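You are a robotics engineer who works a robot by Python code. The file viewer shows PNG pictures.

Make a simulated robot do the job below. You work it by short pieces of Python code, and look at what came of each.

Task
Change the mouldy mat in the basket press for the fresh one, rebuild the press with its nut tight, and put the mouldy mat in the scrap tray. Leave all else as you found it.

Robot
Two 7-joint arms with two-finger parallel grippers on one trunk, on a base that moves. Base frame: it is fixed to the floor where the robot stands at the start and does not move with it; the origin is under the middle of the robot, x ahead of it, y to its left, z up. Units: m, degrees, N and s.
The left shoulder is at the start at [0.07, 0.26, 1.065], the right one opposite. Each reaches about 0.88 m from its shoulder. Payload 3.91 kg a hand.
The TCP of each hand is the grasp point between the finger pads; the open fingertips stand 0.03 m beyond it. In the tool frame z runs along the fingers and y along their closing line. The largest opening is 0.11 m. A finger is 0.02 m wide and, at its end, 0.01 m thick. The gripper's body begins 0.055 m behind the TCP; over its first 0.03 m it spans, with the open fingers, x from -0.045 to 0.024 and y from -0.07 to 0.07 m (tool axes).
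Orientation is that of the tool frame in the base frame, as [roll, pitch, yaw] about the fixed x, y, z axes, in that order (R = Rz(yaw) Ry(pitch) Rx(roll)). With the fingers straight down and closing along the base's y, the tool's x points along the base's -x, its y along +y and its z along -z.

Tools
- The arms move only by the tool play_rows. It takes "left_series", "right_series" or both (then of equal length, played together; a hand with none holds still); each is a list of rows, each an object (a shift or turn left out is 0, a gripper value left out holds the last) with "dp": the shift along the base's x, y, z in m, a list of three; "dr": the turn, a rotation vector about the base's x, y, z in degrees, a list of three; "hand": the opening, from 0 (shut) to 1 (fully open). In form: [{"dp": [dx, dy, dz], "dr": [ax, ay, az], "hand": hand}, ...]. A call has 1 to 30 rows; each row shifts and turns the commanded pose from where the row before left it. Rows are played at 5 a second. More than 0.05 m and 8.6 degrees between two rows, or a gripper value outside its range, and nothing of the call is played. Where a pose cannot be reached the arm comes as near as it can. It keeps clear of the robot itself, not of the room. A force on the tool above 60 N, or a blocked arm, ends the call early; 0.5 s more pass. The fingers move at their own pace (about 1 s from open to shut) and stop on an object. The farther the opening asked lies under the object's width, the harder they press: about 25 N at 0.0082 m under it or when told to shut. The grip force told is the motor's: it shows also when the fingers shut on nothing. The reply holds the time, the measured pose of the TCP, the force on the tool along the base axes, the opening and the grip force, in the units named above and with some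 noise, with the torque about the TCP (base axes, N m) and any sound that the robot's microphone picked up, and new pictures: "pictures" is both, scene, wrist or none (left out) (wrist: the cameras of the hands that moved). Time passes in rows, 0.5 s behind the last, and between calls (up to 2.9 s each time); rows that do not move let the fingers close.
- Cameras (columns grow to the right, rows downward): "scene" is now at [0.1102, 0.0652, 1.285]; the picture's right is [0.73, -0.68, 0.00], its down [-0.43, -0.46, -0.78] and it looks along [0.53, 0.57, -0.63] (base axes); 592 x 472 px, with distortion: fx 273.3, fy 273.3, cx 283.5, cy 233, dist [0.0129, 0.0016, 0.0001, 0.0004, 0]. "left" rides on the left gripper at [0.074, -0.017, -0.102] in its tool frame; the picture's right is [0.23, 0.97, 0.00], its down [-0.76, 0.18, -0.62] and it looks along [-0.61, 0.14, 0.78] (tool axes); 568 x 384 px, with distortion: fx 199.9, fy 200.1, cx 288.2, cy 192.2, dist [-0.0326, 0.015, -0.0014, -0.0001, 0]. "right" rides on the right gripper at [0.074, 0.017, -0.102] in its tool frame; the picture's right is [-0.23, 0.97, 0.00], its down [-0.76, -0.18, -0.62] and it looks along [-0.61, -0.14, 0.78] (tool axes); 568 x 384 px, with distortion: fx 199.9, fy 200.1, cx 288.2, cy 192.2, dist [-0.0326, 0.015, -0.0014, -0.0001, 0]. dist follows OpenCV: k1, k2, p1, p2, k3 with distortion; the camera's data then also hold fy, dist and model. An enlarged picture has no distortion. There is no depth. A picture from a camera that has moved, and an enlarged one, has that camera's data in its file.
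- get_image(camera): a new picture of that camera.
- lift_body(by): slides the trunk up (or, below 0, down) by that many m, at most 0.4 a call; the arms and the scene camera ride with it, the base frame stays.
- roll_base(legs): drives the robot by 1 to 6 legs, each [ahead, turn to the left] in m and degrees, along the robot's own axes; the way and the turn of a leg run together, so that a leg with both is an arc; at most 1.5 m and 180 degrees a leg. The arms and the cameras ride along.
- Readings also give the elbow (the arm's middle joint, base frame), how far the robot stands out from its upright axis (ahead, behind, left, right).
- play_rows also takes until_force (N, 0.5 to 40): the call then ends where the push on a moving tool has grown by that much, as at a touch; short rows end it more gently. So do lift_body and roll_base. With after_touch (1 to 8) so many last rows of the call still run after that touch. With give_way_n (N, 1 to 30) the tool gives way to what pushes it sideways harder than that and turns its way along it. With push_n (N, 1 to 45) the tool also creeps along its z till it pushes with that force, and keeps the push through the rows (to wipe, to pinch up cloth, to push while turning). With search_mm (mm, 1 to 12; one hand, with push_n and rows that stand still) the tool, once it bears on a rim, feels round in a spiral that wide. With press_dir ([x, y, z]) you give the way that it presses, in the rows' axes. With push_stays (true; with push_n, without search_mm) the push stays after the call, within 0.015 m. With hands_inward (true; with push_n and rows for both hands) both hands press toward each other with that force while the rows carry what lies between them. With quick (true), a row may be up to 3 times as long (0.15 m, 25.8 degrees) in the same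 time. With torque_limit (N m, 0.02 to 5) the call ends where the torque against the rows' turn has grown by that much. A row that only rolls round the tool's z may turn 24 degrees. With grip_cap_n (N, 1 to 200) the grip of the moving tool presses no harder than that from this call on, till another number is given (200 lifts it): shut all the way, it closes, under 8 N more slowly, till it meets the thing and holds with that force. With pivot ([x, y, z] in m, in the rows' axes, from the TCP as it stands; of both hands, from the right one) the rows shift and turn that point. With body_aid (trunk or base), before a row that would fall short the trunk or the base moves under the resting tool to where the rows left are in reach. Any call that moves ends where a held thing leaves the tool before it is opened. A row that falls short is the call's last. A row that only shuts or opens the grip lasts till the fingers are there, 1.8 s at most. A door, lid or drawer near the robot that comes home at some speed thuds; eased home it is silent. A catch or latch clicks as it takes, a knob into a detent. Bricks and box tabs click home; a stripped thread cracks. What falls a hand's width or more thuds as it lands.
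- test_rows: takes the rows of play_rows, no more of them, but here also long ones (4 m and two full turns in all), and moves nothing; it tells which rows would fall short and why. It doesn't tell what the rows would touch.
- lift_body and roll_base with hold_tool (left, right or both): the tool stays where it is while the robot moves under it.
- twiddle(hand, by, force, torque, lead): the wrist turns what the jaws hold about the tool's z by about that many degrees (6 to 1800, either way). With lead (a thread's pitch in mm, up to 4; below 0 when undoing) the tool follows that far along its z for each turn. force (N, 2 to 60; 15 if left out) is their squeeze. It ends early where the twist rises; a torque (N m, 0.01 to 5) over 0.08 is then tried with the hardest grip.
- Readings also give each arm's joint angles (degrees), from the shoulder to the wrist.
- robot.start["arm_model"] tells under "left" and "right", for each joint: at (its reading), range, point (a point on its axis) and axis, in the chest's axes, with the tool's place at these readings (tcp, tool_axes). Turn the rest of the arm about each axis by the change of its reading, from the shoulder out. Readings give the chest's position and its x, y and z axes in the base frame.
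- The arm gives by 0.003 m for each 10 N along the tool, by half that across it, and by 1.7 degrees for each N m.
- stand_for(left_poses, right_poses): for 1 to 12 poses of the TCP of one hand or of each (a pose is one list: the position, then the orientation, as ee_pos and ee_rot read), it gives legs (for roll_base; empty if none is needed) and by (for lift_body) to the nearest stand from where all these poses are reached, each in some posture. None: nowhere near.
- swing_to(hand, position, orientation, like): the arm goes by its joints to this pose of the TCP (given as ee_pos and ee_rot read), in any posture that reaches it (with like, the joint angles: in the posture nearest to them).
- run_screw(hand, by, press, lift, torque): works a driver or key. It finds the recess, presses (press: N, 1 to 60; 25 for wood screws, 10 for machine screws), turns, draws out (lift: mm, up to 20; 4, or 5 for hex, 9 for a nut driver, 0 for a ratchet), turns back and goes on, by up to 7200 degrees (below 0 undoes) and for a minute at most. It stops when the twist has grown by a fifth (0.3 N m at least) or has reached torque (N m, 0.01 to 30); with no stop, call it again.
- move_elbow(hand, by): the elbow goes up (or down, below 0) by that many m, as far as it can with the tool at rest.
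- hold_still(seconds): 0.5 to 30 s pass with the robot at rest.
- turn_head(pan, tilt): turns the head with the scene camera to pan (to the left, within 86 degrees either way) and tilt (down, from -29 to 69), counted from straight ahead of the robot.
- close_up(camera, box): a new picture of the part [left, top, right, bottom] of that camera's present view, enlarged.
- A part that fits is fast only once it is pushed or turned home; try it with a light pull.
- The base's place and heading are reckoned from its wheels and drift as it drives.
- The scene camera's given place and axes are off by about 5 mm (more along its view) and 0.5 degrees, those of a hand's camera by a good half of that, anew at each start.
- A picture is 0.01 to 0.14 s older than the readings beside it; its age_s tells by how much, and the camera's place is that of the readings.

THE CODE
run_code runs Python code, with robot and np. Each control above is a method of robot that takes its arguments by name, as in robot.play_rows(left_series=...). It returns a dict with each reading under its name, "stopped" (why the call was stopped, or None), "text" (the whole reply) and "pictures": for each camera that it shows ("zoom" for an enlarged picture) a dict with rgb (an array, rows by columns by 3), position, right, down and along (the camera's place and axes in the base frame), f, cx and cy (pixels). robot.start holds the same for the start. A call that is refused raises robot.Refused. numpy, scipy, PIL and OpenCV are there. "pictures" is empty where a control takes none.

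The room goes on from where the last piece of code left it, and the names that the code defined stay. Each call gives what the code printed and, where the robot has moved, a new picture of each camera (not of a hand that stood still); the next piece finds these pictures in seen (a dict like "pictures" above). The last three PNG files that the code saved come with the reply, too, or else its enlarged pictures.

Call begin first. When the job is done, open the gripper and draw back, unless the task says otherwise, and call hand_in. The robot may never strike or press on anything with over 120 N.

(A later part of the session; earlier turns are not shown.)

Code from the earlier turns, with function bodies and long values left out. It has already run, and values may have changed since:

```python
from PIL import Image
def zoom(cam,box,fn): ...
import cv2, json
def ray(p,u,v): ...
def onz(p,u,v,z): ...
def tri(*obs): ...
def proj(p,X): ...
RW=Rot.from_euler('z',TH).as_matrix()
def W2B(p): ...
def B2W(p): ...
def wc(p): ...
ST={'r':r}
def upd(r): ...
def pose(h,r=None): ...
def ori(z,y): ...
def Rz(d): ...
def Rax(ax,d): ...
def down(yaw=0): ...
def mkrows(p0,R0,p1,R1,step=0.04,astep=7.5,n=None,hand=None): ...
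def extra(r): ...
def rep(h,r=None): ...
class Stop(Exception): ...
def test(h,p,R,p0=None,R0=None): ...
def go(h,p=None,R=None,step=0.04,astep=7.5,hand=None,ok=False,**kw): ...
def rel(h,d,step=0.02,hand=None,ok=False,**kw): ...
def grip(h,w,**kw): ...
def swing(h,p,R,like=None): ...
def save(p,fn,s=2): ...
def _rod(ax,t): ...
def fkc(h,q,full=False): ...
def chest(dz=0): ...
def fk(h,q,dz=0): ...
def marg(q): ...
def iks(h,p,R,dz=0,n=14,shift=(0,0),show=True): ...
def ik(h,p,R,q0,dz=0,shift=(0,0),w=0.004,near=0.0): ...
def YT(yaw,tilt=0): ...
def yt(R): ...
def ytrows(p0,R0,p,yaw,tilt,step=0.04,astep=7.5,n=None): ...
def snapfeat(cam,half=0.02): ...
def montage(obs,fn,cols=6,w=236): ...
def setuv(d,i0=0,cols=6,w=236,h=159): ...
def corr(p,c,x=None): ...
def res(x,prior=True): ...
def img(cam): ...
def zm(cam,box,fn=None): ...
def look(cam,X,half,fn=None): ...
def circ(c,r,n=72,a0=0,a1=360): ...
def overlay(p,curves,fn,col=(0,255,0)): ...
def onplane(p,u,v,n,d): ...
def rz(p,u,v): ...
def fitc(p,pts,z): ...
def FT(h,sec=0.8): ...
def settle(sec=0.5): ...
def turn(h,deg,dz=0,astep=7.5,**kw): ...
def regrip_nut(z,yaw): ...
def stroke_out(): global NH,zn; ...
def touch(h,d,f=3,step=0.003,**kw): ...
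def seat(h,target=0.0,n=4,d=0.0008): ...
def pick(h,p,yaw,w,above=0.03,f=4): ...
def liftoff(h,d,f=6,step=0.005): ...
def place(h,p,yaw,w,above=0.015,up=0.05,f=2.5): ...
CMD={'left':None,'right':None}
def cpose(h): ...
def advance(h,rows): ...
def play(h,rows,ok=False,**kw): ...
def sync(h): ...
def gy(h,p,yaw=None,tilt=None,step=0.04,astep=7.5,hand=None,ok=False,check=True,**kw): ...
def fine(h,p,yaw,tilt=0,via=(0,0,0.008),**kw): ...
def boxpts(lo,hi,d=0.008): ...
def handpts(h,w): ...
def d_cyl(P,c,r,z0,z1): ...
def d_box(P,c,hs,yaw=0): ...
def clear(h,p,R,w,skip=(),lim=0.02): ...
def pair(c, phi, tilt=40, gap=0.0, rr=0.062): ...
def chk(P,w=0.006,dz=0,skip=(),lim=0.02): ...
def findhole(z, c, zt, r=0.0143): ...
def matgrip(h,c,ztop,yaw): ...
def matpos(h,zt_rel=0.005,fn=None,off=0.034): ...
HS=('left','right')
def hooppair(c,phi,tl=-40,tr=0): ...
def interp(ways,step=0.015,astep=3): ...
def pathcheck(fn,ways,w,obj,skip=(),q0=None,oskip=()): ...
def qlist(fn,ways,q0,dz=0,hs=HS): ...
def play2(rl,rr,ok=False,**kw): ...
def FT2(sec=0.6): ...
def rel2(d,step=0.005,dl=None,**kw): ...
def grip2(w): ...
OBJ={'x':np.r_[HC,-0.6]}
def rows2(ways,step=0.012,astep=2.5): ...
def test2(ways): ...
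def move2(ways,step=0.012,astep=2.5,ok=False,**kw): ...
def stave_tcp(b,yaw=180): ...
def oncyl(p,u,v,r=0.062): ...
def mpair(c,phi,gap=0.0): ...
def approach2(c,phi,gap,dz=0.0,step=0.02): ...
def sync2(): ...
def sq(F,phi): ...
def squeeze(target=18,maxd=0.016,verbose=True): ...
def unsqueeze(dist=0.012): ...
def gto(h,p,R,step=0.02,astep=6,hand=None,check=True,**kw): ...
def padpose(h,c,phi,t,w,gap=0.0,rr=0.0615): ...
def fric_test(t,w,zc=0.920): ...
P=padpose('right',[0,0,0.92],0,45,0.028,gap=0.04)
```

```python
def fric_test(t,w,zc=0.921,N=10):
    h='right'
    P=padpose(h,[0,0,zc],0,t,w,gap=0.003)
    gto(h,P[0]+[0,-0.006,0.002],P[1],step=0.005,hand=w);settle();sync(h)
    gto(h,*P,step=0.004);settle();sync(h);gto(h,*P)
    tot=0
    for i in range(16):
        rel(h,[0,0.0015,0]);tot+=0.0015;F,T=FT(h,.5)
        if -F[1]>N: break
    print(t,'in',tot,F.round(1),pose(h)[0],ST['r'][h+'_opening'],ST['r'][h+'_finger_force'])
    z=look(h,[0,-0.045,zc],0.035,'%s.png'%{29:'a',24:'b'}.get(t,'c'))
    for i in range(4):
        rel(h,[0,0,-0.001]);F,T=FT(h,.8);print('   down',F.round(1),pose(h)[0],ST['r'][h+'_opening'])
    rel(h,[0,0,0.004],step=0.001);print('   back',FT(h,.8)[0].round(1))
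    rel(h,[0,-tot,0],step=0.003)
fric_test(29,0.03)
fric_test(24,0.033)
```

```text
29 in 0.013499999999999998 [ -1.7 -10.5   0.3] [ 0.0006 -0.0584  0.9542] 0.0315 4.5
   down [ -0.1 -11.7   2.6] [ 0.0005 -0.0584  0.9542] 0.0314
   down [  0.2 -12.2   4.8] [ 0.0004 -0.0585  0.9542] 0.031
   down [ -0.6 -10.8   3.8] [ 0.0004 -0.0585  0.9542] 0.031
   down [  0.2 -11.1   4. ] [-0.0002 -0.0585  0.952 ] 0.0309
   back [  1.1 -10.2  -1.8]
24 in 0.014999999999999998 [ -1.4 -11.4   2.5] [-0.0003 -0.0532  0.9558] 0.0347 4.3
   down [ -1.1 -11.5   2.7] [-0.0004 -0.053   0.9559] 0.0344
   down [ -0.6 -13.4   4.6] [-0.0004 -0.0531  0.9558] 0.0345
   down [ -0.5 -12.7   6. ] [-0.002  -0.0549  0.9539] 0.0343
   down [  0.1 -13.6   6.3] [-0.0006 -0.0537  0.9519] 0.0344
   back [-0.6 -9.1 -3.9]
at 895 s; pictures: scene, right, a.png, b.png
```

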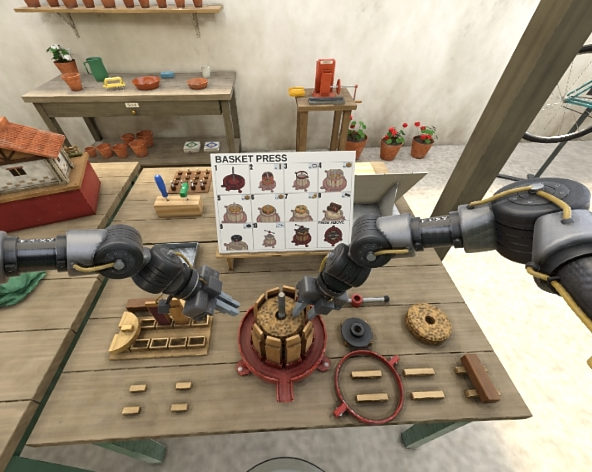

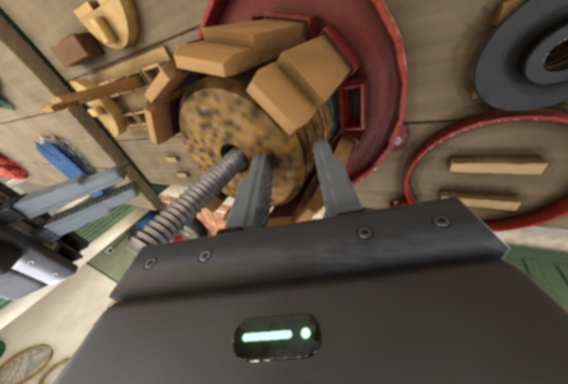

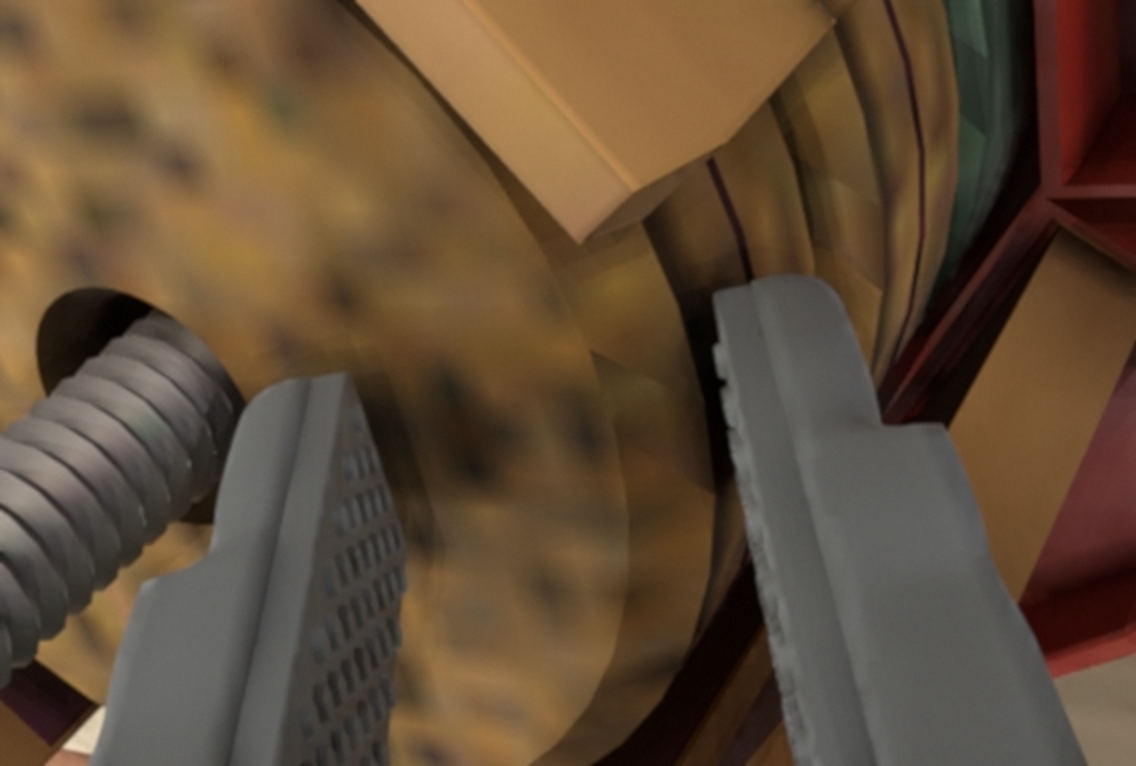

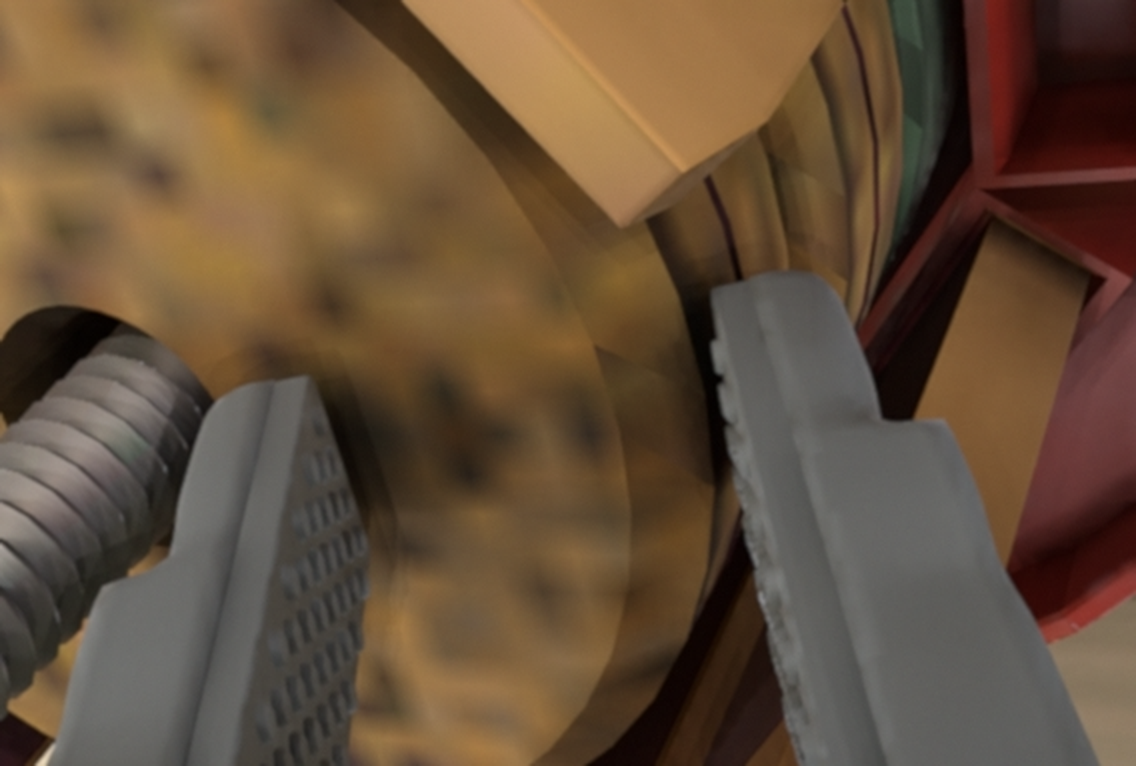

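```python
gto('right',cpose('right')[0]+[0,-0.02,0.0],cpose('right')[1])
MT=27;MW=0.032
def mpair(c,phi,gap=0.0): return {h:padpose(h,c,phi,MT,MW,gap) for h in HS}
MAT=np.vstack([circ([0,0,z],r,48) for z,r in((0.011,0.056),(0.005,0.062),(-0.023,0.062),(-0.029,0.056),(-0.029,0.035),(-0.029,0.015))])
QM={'left':[75,28,-100,100,-50,-5,-25],'right':[72,22,-97,94,-53,-7,-27]}
W_P0=[[0,0,1.07,0],[-0.04,-0.13,1.07,0],[-0.10,-0.21,1.04,8],[-0.125,-0.226,0.97,20],[-0.127,-0.224,0.91,30],[-0.127,-0.224,0.807,30]]
pathcheck(mpair,[[0,0,0.879,0]]+W_P0,MW,MAT,q0=QM,oskip=('spindle',))
qlist(mpair,[[0,0,0.84,0]]+W_P0,QM)
W_Q=[[0,0,1.07,0],[-0.04,0.13,1.07,0],[-0.10,0.24,1.04,-6],[-0.13,0.269,0.96,-14],[-0.13,0.269,0.90,-20],[-0.13,0.269,0.802,-20]]
pathcheck(mpair,W_Q,MW,MAT,q0=QM)
```

```text
joint margins {'left': 10.285511627060488, 'right': 21.328999578550892}
   ('obj', 'P0b') (0.001, [-0.13, -0.22, 0.81, 30.0])
   ('obj', 'st1') (0.006, [0.0, 0.0, 0.88, 0.0])
   ('obj', 'st2') (0.006, [0.0, 0.0, 0.88, 0.0])
   ('obj', 'st3') (0.006, [0.0, 0.0, 0.88, 0.0])
   ('obj', 'st4') (0.006, [0.0, 0.0, 0.88, 0.0])
   ('obj', 'st6') (0.006, [0.0, 0.0, 0.88, 0.0])
   ('obj', 'st7') (0.006, [0.0, 0.0, 0.88, 0.0])
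   ('obj', 'st8') (0.006, [0.0, 0.0, 0.88, 0.0])
   ('obj', 'st9') (0.006, [0.0, 0.0, 0.88, 0.0])
   ('left', 'body', 'spindle') (0.011, [0.0, 0.0, 0.88, 0.0])
   ('right', 'body', 'spindle') (0.011, [0.0, 0.0, 0.88, 0.0])
   ('left', 'body', 'st1') (0.014, [0.0, 0.0, 0.88, 0.0])
   ('left', 'body', 'st9') (0.014, [0.0, 0.0, 0.88, 0.0])
   ('left', 'fing', 'st1') (0.014, [0.0, 0.0, 0.88, 0.0])
   ('left', 'fing', 'st9') (0.014, [0.0, 0.0, 0.88, 0.0])
   ('right', 'body', 'st4') (0.014, [0.0, 0.0, 0.88, 0.0])
   ('right', 'body', 'st6') (0.014, [0.0, 0.0, 0.88, 0.0])
   ('right', 'fing', 'st4') (0.014, [0.0, 0.0, 0.88, 0.0])
   ('right', 'fing', 'st6') (0.014, [0.0, 0.0, 0.88, 0.0])
   ('left', 'fing', 'spindle') (0.015, [0.0, 0.0, 0.88, 0.0])
   ('right', 'fing', 'spindle') (0.015, [0.0, 0.0, 0.88, 0.0])
   ('left', 'fing', 'hoop') (0.02, [-0.13, -0.22, 0.81, 30.0])
   ('right', 'fing', 'hoop') (0.02, [-0.13, -0.22, 0.81, 30.0])
[0.   0.   0.84 0.  ]  [58, 25, -89, 86, -50, -12, -38] m34 e0.000 el[-0.1   0.38  1.18] [60, 21, -91, 82, -51, -9, -42] m33 e0.000 el[-0.12 -0.37  1.18]
[0.   0.   0.89 0.  ]  [65, 26, -93, 93, -51, -11, -30] m33 e0.000 el[-0.08  0.39  1.21] [66, 23, -94, 89, -52, -8, -34] m32 e0.000 el[-0.1  -0.38  1.22]
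[0.   0.   0.93 0.  ]  [72, 27, -96, 100, -53, -9, -23] m31 e0.000 el[-0.07  0.4   1.25] [73, 24, -97, 95, -53, -6, -27] m31 e0.000 el[-0.09 -0.39  1.26]
[0.   0.   0.98 0.  ]  [79, 28, -98, 105, -53, -6, -16] m31 e0.000 el[-0.06  0.4   1.3 ] [80, 24, -98, 101, -53, -3, -20] m31 e0.000 el[-0.08 -0.4   1.3 ]
[0.   0.   1.02 0.  ]  [86, 28, -99, 109, -54, -3, -10] m30 e0.000 el[-0.05  0.41  1.34] [87, 25, -100, 105, -54, 1, -14] m30 e0.000 el[-0.08 -0.4   1.34]
[0.   0.   1.07 0.  ]  [93, 29, -100, 112, -54, 2, -5] m30 e0.000 el[-0.05  0.41  1.38] [93, 25, -100, 107, -54, 5, -9] m30 e0.000 el[-0.08 -0.4   1.38]
[-0.01 -0.04  1.07  0.  ]  [93, 22, -100, 111, -54, -1, 1] m30 e0.000 el[-0.04  0.37  1.38] [93, 32, -100, 112, -55, 5, -12] m29 e0.000 el[-0.1  -0.44  1.38]
[-0.03 -0.09  1.07  0.  ]  [93, 16, -100, 110, -53, -3, 5] m31 e0.000 el[-0.03  0.33  1.38] [93, 39, -100, 116, -55, 6, -15] m28 e0.000 el[-0.12 -0.48  1.38]
[-0.04 -0.13  1.07  0.  ]  [93, 9, -100, 107, -53, -4, 9] m31 e0.000 el[-0.03  0.28  1.38] [93, 46, -101, 119, -56, 7, -19] m25 e0.000 el[-0.16 -0.52  1.38]
[-0.06 -0.16  1.06  2.67]  [92, 5, -100, 108, -54, -9, 16] m28 e0.000 el[-0.03  0.25  1.37] [92, 51, -101, 121, -57, 8, -24] m23 e0.000 el[-0.18 -0.54  1.37]
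[-0.08 -0.18  1.05  5.33]  [91, -1, -100, 107, -55, -13, 22] m22 e0.000 el[-0.03  0.22  1.37] [91, 55, -101, 122, -58, 9, -30] m22 e0.000 el[-0.2  -0.55  1.36]
[-0.1  -0.21  1.04  8.  ]  [89, -6, -100, 106, -57, -17, 28] m17 e0.000 el[-0.04  0.18  1.35] [89, 59, -101, 123, -59, 10, -37] m21 e0.000 el[-0.22 -0.57  1.36]
[-0.11 -0.22  1.   14.  ]  [83, -9, -101, 105, -59, -26, 34] m14 e0.000 el[-0.04  0.16  1.32] [84, 58, -102, 119, -59, 9, -47] m25 e0.000 el[-0.22 -0.57  1.34]
[-0.12 -0.23  0.97 20.  ]  [76, -12, -102, 103, -62, -34, 39] m11 e0.000 el[-0.06  0.14  1.28] [80, 57, -102, 115, -58, 9, -57] m26 e0.000 el[-0.21 -0.56  1.32]
[-0.13 -0.22  0.94 25.  ]  [70, -13, -102, 100, -64, -40, 40] m10 e0.000 el[-0.07  0.14  1.24] [76, 54, -103, 109, -58, 9, -64] m26 e0.000 el[-0.2  -0.55  1.3 ]
[-0.13 -0.22  0.91 30.  ]  [63, -13, -101, 96, -65, -47, 39] m10 e0.000 el[-0.09  0.14  1.2 ] [73, 50, -103, 104, -58, 9, -71] m26 e0.000 el[-0.19 -0.53  1.28]
[-0.13 -0.22  0.88 30.  ]  [50, -9, -91, 91, -63, -55, 20] m14 e0.000 el[-0.13  0.17  1.13] [68, 48, -102, 99, -57, 8, -75] m27 e0.000 el[-0.19 -0.53  1.26]
[-0.13 -0.22  0.84 30.  ]  [27, -6, -71, 88, -48, -68, -23] m17 e0.000 el[-0.23  0.19  1.04] [63, 46, -100, 93, -56, 7, -80] m28 e0.000 el[-0.19 -0.52  1.23]
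[-0.13 -0.22  0.81 30.  ]  [27, -4, -76, 83, -36, -63, -31] m19 e0.000 el[-0.23  0.2   1.04] [59, 44, -98, 87, -55, 6, -84] m29 e0.000 el[-0.19 -0.5   1.21]
joint margins {'left': 16.525657659973575, 'right': 6.639577411948025}
   ('obj', 'Qb') (0.002, [-0.13, 0.27, 0.8, -20.0])
   ('obj', 'spindle') (0.013, [-0.01, 0.02, 1.07, 0.0])
   ('obj', 'table') (0.013, [-0.13, 0.27, 0.8, -20.0])
at 896 s; pictures: scene, right
```

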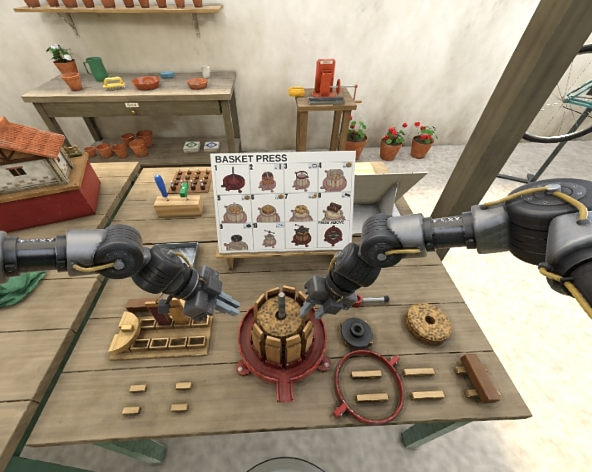

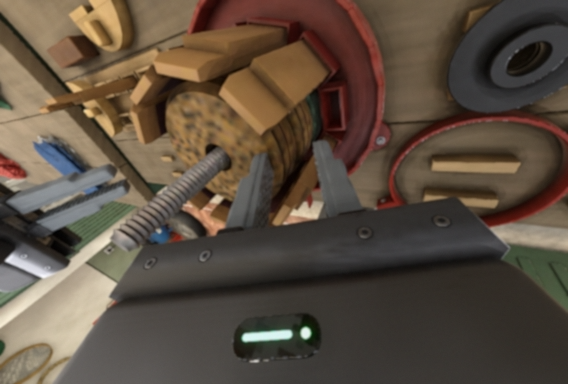

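```python
def approach2(c,phi,gap,dz=0.0,step=0.02,check=False):
    P=mpair(np.array(c,float)+[0,0,dz],phi,gap)
    n=max(len(mkrows(*cpose(h),*P[h],step,5)) for h in HS)
    rows={h:mkrows(*cpose(h),*P[h],n=n,hand=MW/0.11) for h in HS}
    if check:
        t=robot.test_rows(left_series=rows['left'][:30],right_series=rows['right'][:30])['text']
        if 'every row is in reach' not in t: raise Stop(t)
    return play2(rows['left'],rows['right'])
gto('left',*padpose('left',[0,0,1.0],0,MT,MW,0.06),hand=MW)
C=[0,0,0.919]
approach2(C,0,0.025,0.02,check=True);sync2()
approach2(C,0,0.012,0.0,step=0.005,check=True);sync2()
approach2(C,0,0.005,0.0,step=0.004,check=True);sync2()
approach2(C,0,0.004,0.0)
OBJ['x']=np.array([*C,0.])
def squeeze(target=16,maxd=0.02,verbose=True):
    phi=OBJ['x'][3];d=Rz(phi)@np.array([0,1,0.]);tot=0
    while True:
        F=FT2(.5);fl,fr=sq(F,phi);m=(fl+fr)/2
        if m>=target-1: break
        if tot>maxd: raise Stop('no squeeze')
        s=0.002 if m<2 else min(0.0025,max(0.0006,(target-m)*0.0004))
        rel2(d*s,dl=-d*s);tot+=s
    print('squeezed %.1f mm'%(tot*1000),F);return tot
squeeze(16)
rep('left');rep('right')
move2([[0,0,0.931,0]],step=0.002);print(FT2(2));rep('left');rep('right')
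zl=look('left',[0,0.045,0.93],0.035,'a.png');zr=look('right',[0,-0.045,0.93],0.035,'b.png');zs=look('scene',[0,0,0.94],0.11,'c.png')
```

```text
squeezed 12.9 mm [array([-1.7, 16.9,  2.5]), array([ -1.3, -16.9,   3.7])]
left p [-0.0019  0.0593  0.953 ] z [ 0.001 -0.429 -0.903] y [ 0.003 -0.903  0.429] F [-1.7 16.9  2.5] T [0.59 0.06 0.05] open 0.0346 grip 6.4 q [84.5, 22.0, -119.2, 100.0, -34.9, -4.7, -14.0]
right p [ 0.0001 -0.0598  0.9531] z [ 0.001  0.429 -0.903] y [-0.003 -0.903 -0.429] F [ -1.3 -16.9   3.7] T [-0.58  0.04 -0.01] open 0.0352 grip 6.6 q [81.8, 20.1, -113.8, 95.6, -40.0, -1.8, -20.0]
[array([-0.3, 16.4, -1.4]), array([ -0.3, -16.9,  -2.4])]
left p [-0.002   0.0578  0.9635] z [-0.    -0.427 -0.904] y [ 0.008 -0.904  0.427] F [-0.3 16.4 -1.4] T [ 0.54  0.04 -0.01] open 0.0349 grip 7.6 q [85.6, 22.3, -118.6, 101.2, -35.9, -4.6, -12.7]
right p [ 0.0015 -0.0591  0.9627] z [-0.005  0.426 -0.905] y [-0.002 -0.905 -0.426] F [ -0.3 -16.9  -2.4] T [-0.58 -0.01 -0.01] open 0.0346 grip 7.8 q [82.9, 20.3, -113.3, 96.5, -41.0, -1.4, -19.2]
at 917 s; pictures: scene, right, left, a.png, b.png, c.png
```

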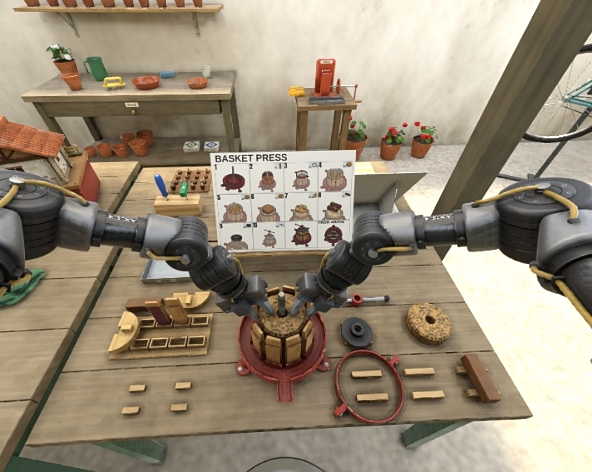

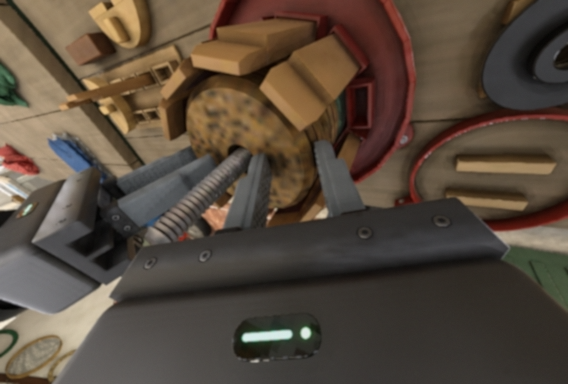

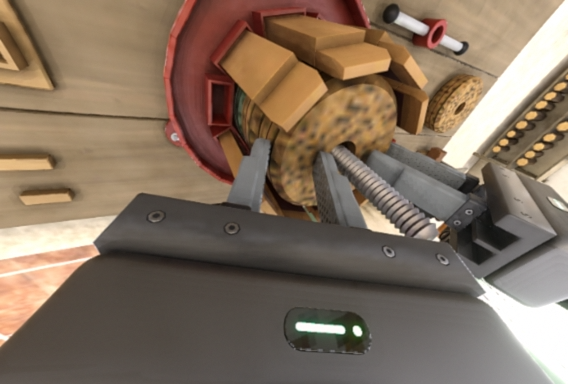

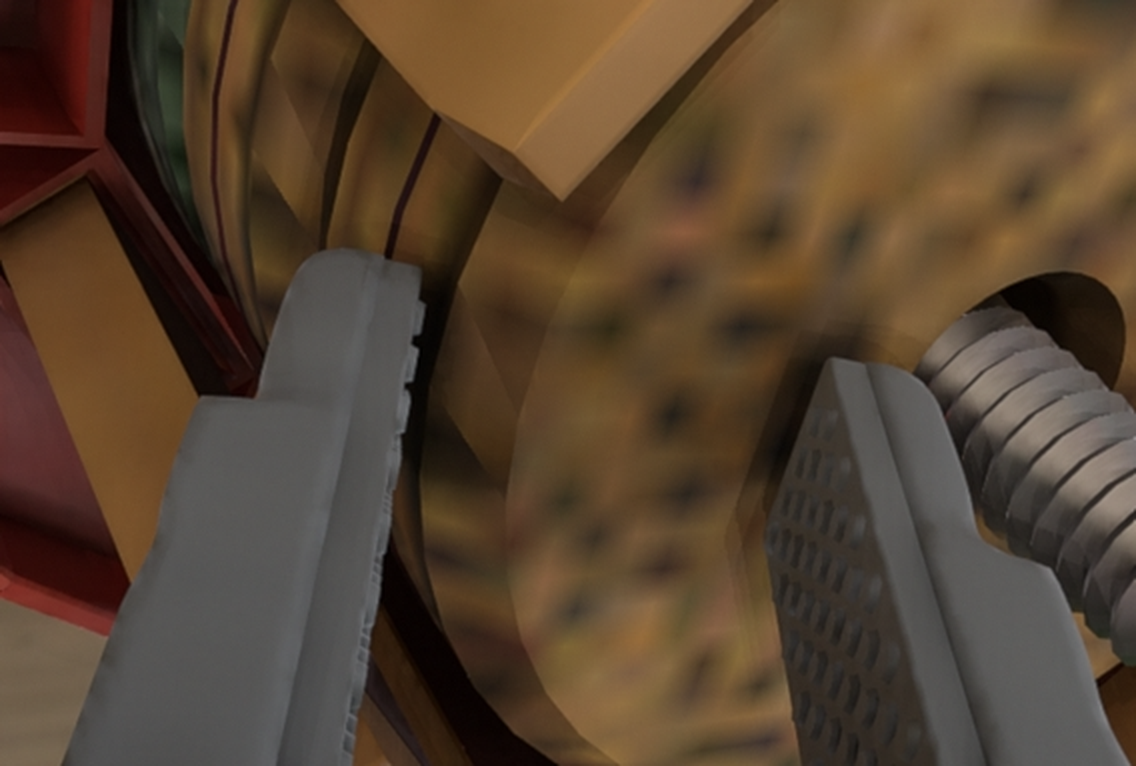

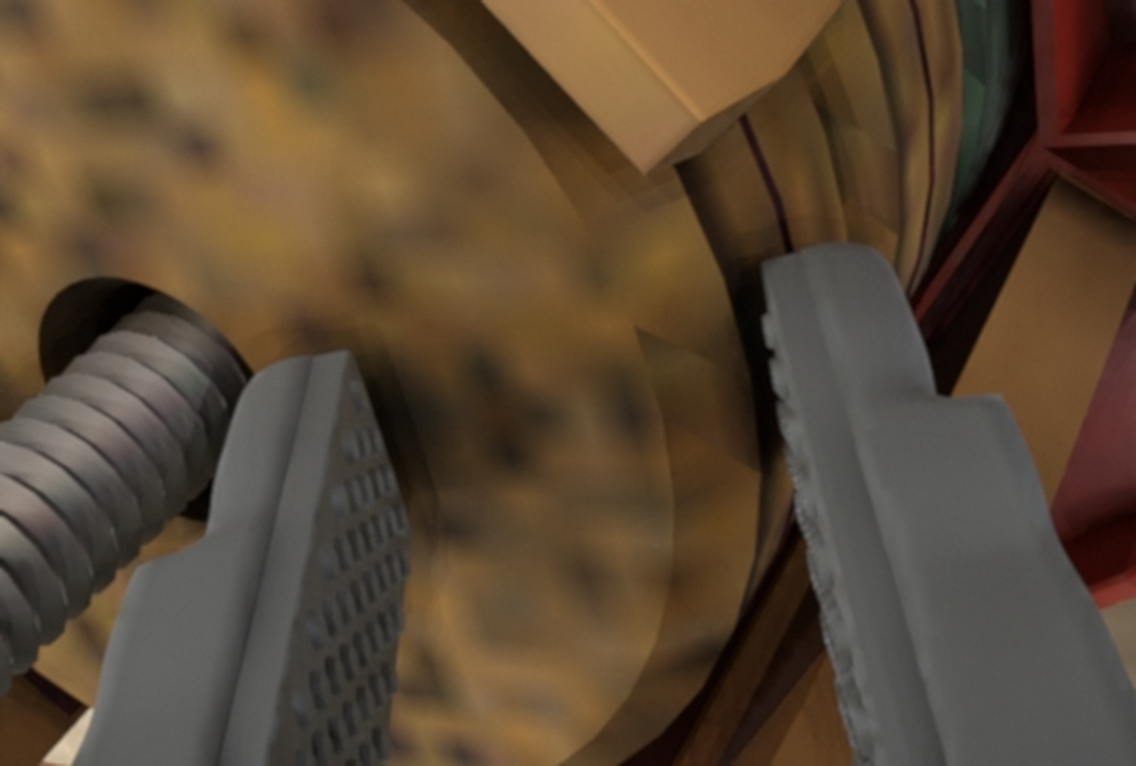

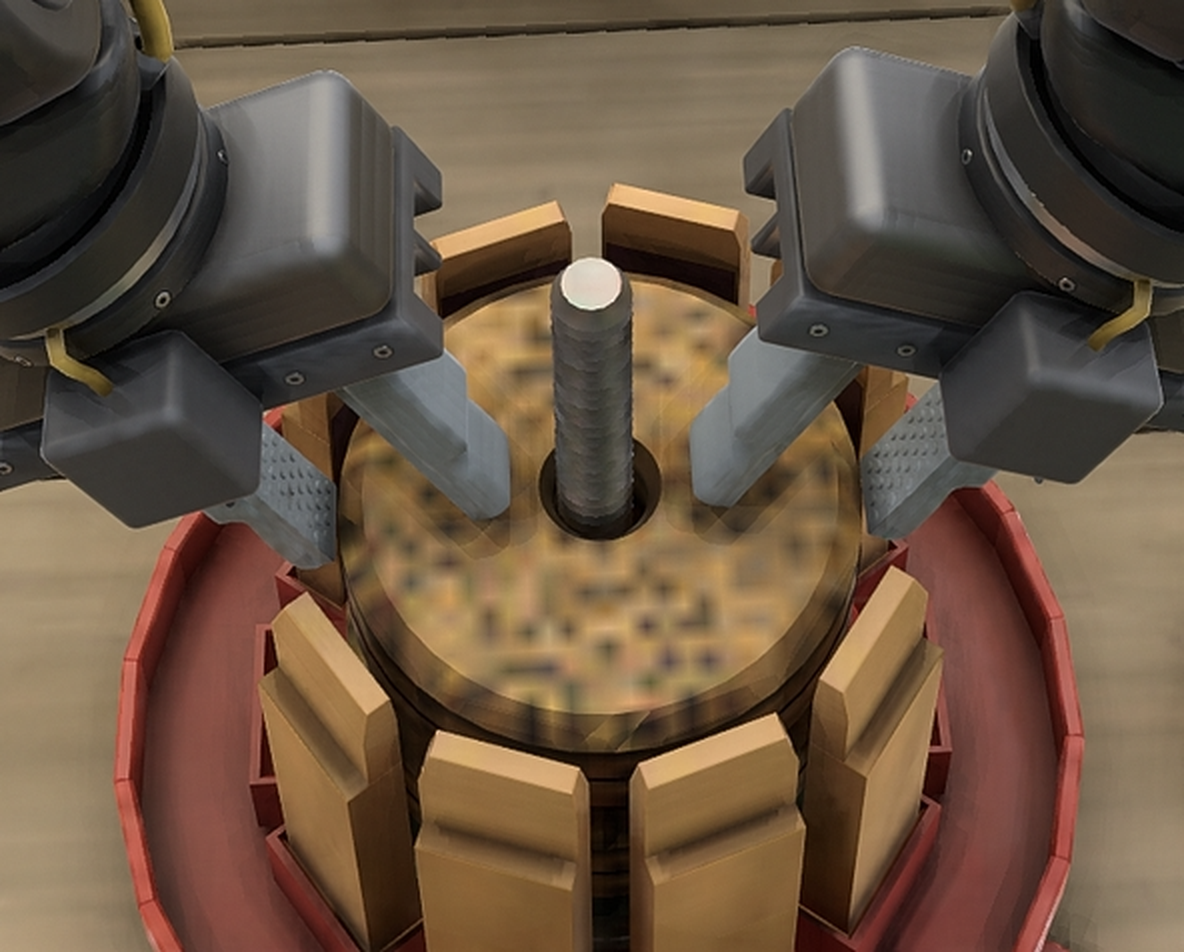

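```python
def patch(h):
    box=[270,125,330,165] if h=='left' else [255,120,315,160]
    return cv2.cvtColor(robot.close_up(camera=h,box=box)['pictures']['zoom']['rgb'],cv2.COLOR_RGB2GRAY).astype(np.float32)
def slip(ref):
    out=[]
    for h in HS:
        a=ref[h];b=patch(h);t=a[40:140,180:390]
        m=cv2.matchTemplate(b,t,cv2.TM_CCOEFF_NORMED);_,s,_,l=cv2.minMaxLoc(m)
        out.append((round((l[0]-180)*0.085,1),round((l[1]-40)*0.085,1),round(s,2)))
    return out
ref={h:patch(h) for h in HS}
move2([[0,0,0.985,0]],step=0.005);print(FT2(1),slip(ref))
print(FT2(10),slip(ref))
Image.fromarray(np.hstack([ref['left'],ref['right']]).astype(np.uint8)).save('a.png')
zs=look('scene',[0,0,0.98],0.11,'c.png')
W_P0=[[0,0,1.068,0],[-0.04,-0.13,1.068,0],[-0.10,-0.21,1.03,8],[-0.125,-0.226,0.96,18],[-0.127,-0.224,0.90,24],[-0.127,-0.224,0.83,24]]
pathcheck(mpair,W_P0+[[-0.127,-0.224,0.807,24]],MW,MAT,q0=QM,oskip=('spindle',))
print(test2(W_P0))
```

```text
[array([-0.3, 17.4, -1.8]), array([ -0.2, -17. ,  -2.4])] [(0.0, 0.8, 0.81), (3.6, 12.1, 0.63)]
[array([ 0.5, 16.5, -1.6]), array([  0.4, -17.5,  -1.8])] [(0.1, 0.8, 0.81), (3.6, 12.2, 0.63)]
joint margins {'left': 11.657921825054554, 'right': 21.20940940499817}
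   ('obj', 'P0b') (0.001, [-0.13, -0.22, 0.81, 24.0])
   ('left', 'cam', 'st3') (0.02, [-0.13, -0.22, 0.85, 24.0])
   ('left', 'fing', 'hoop') (0.02, [-0.13, -0.22, 0.81, 24.0])
   ('right', 'fing', 'hoop') (0.02, [-0.13, -0.22, 0.81, 24.0])
   ('left', 'cam', 'st4') (0.023, [-0.13, -0.22, 0.85, 24.0])
every row is in reach
at 930 s; pictures: scene, right, left, a.png, c.png
```

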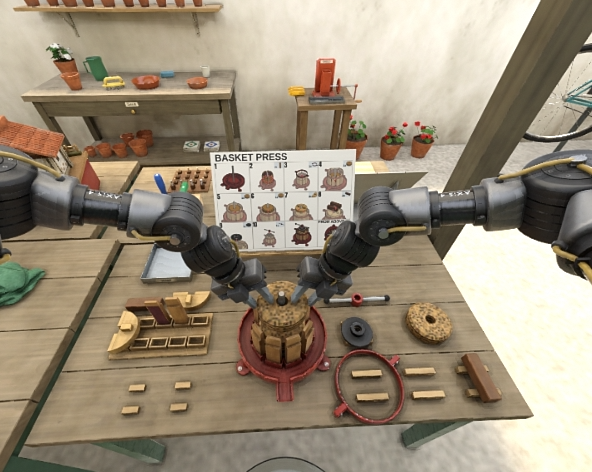

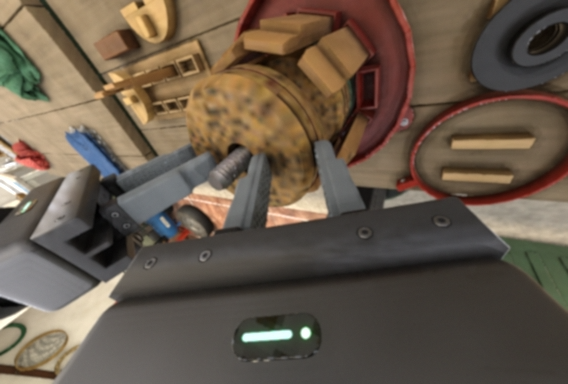

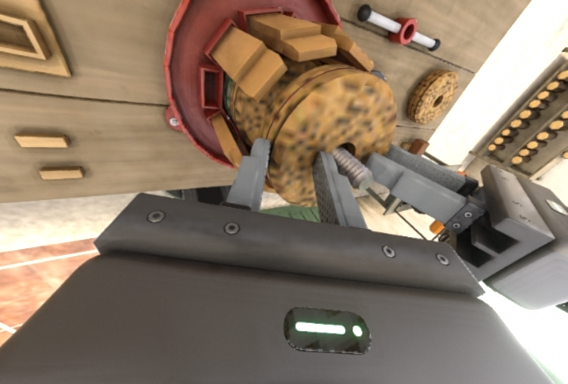

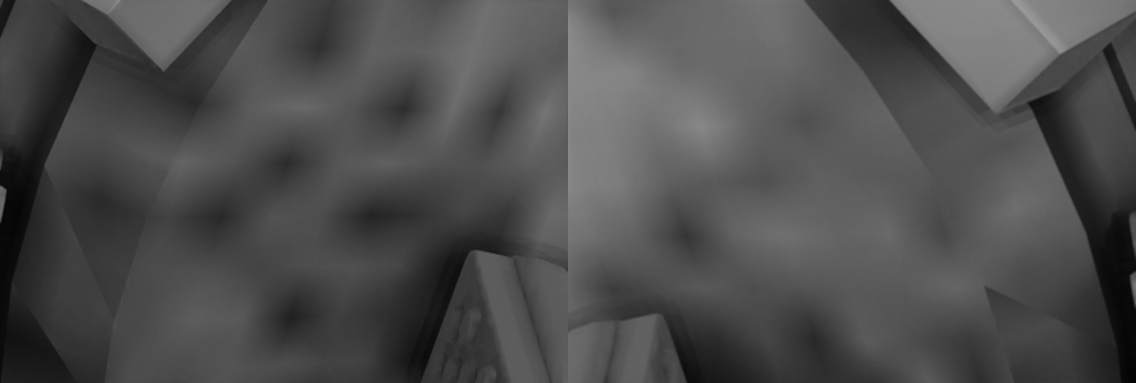

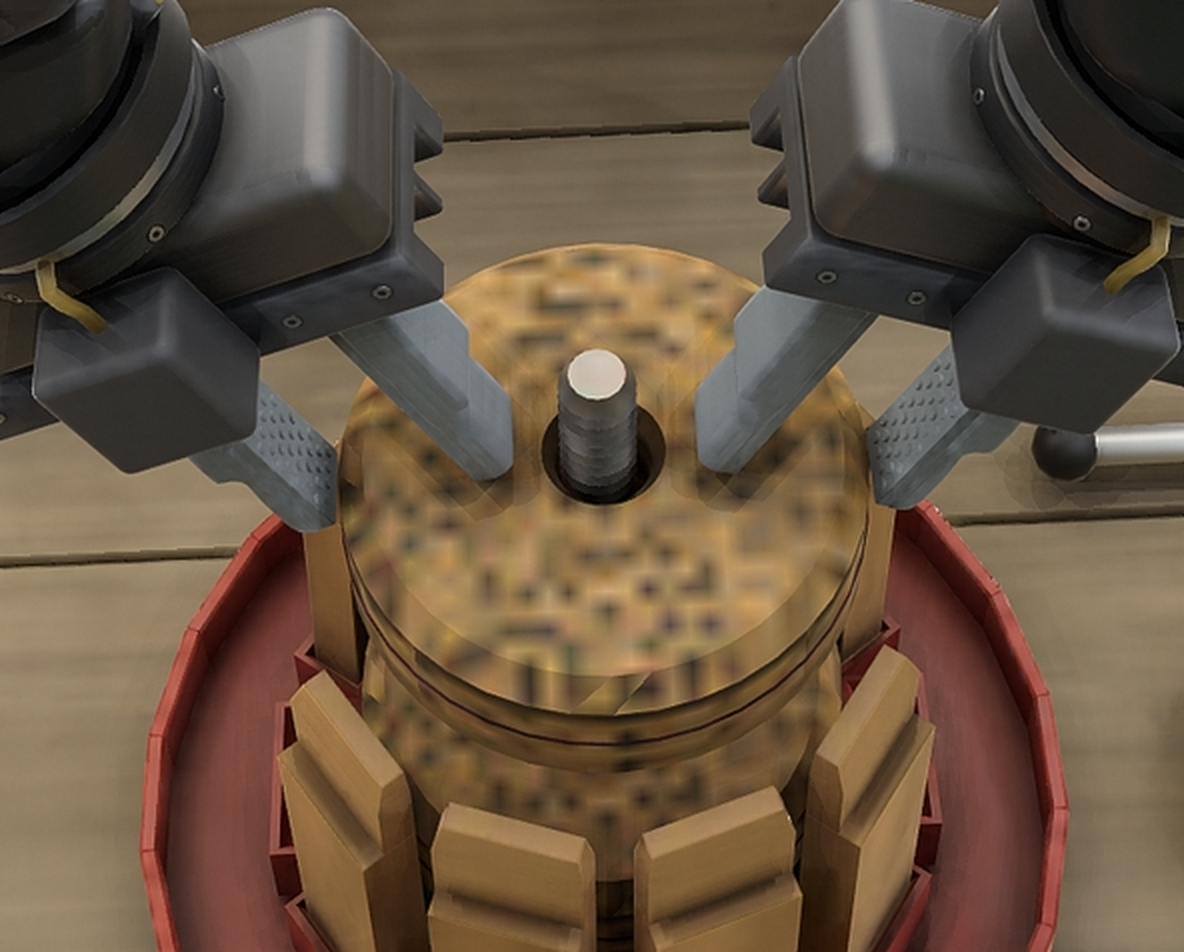

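```python
import inspect
print(OBJ, W_P0)
print(FT2())
```

```text
{'x': array([0.   , 0.   , 0.985, 0.   ])} [[0, 0, 1.068, 0], [-0.04, -0.13, 1.068, 0], [-0.1, -0.21, 1.03, 8], [-0.125, -0.226, 0.96, 18], [-0.127, -0.224, 0.9, 24], [-0.127, -0.224, 0.83, 24]]
[array([ 0.4, 17.3, -1.7]), array([  0.5, -15.9,  -2.3])]
at 931 s; pictures: scene
```

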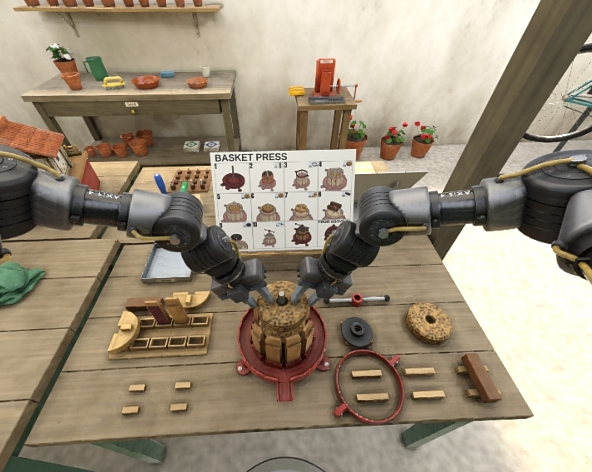

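```python
move2(W_P0[:1]);print(FT2())
move2(W_P0[1:3]);print(FT2())
move2(W_P0[3:5]);print(FT2())
z=look('scene',[-0.127,-0.224,0.84],0.11,'a.png')
```

```text
[array([-1.6, 19.3, -1.3]), array([ -0.2, -19.1,  -1.4])]
[array([-1.7, 18.7, -1.7]), array([  2.9, -18.2,  -1.9])]
[array([-8.6, 17. , -1.2]), array([  7.5, -16.7,  -1.6])]
at 942 s; pictures: scene, right, left, a.png
```

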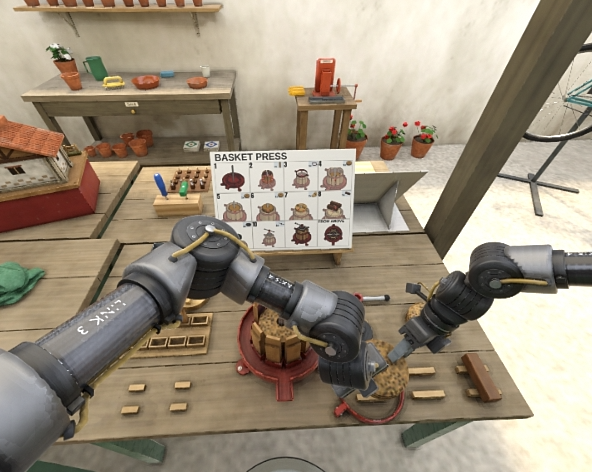

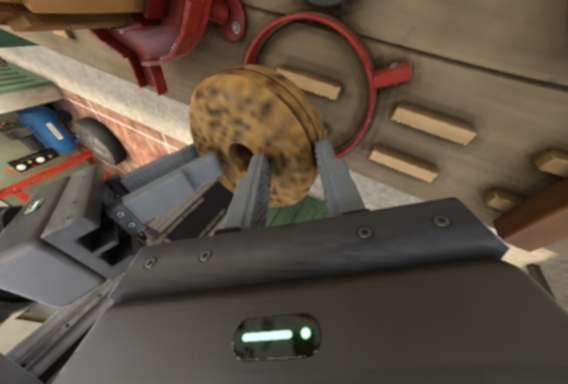

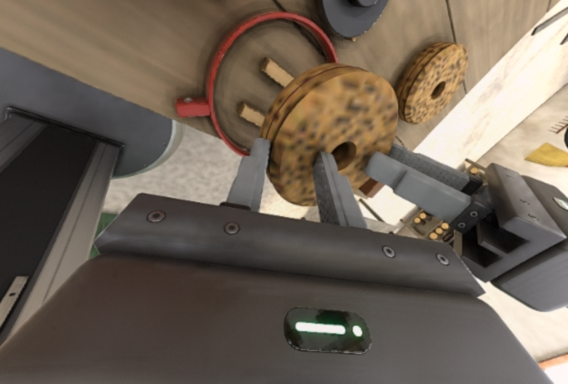

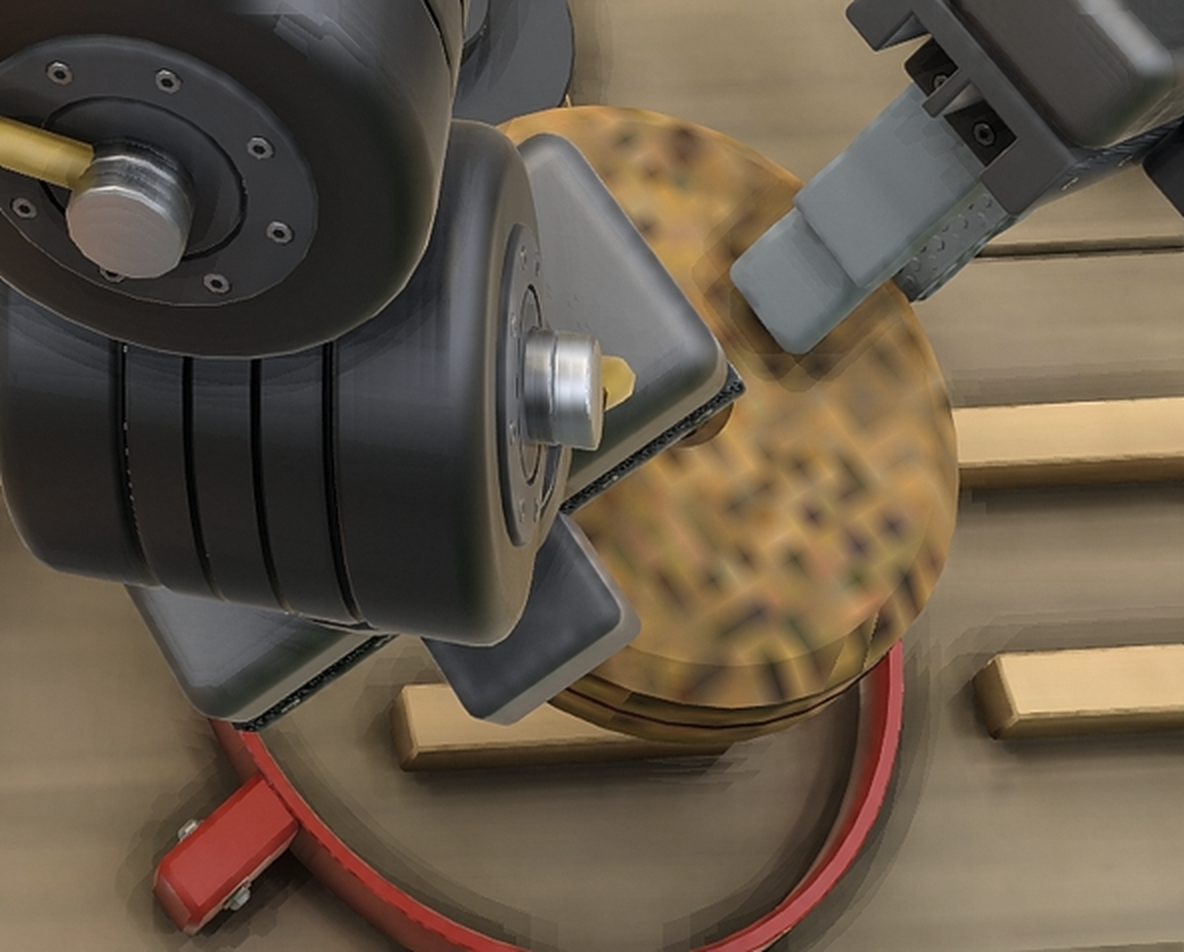

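```python
def lower2(zmin,dz=0.001,thr=0.0,verbose=True):
    log=[]
    while True:
        F=FT2(.5);s=F[0][2]+F[1][2];log.append((round(float(OBJ['x'][2]),4),round(float(s),1)))
        if s>thr: break
        if OBJ['x'][2]<zmin: print(log);raise Stop('no touchdown')
        x=OBJ['x'].copy();x[2]-=dz;move2([x])
    if verbose: print(log,F)
move2([[-0.127,-0.224,0.83,24]]);move2([[-0.127,-0.224,0.812,24]],step=0.005)
lower2(0.800)
```

```text
[(0.812, -3.8), (0.811, -1.4), (0.81, 1.4)] [array([-7.9, 15.6,  3. ]), array([  8. , -14.6,  -1.6])]
at 948 s; pictures: scene, right, left
```

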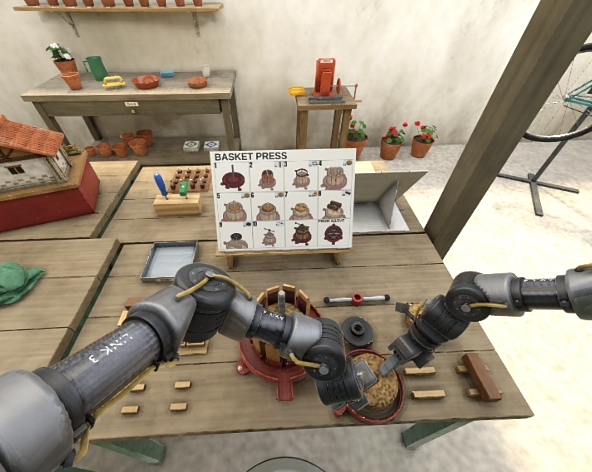

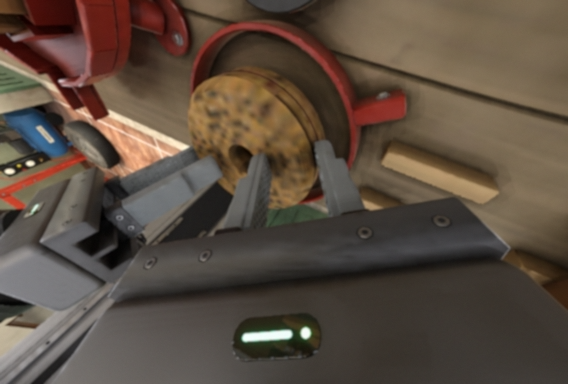

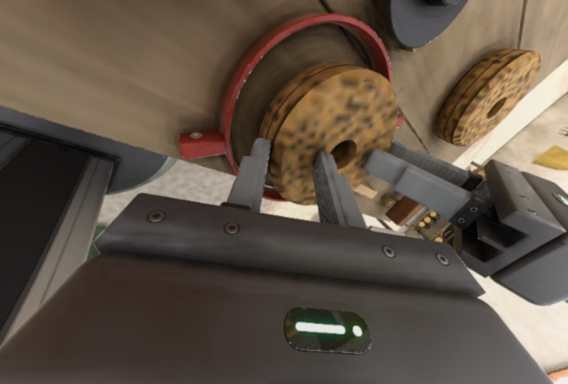

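```python
def level2(n=5,d=0.001,thr=-0.3):
    for i in range(n):
        F=FT2(.5)
        dl=[0,0,-d] if F[0][2]<thr else [0,0,0]; dr=[0,0,-d] if F[1][2]<thr else [0,0,0]
        if dl[2]==0 and dr[2]==0: break
        rel2(np.array(dr,float),dl=np.array(dl,float))
    print('level',i,F)
level2()
unsqueeze(0.018);print(FT2())
rep('left');rep('right')
rel2(np.array([0,0,0.06]),step=0.012)
for h in HS:
    z=look(h,[-0.127,-0.224,0.8175],0.03);print(h,findhole(z,[-0.127,-0.224],0.8175))
```

```text
level 1 [array([-7.8, 16.1,  3.4]), array([  7.9, -16.9,   1.2])]
[array([ 0.1, -0.3,  0.1]), array([ 1.1,  0.7, -0.5])]
left p [-0.1556 -0.1614  0.8444] z [ 0.187 -0.417 -0.889] y [ 0.365 -0.811  0.457] F [ 0.1 -0.3  0.1] T [-0.03  0.01 -0.02] open 0.0316 grip 0.0 q [60.6, -10.9, -116.7, 86.6, -38.5, -40.3, 18.8]
right p [-0.097  -0.2871  0.8438] z [-0.183  0.414 -0.892] y [ 0.361 -0.815 -0.452] F [ 1.1  0.7 -0.5] T [-0.01  0.03  0.01] open 0.0315 grip 0.1 q [72.4, 44.3, -123.1, 92.7, -36.0, 10.9, -70.6]
left (array([-0.1268, -0.2254,  0.8175]), np.float32(14.863074))
right (array([-0.1274, -0.2246,  0.8175]), np.float32(14.836482))
at 955 s; pictures: scene, right, left, 1360_zoom.png, 1362_zoom.png
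```

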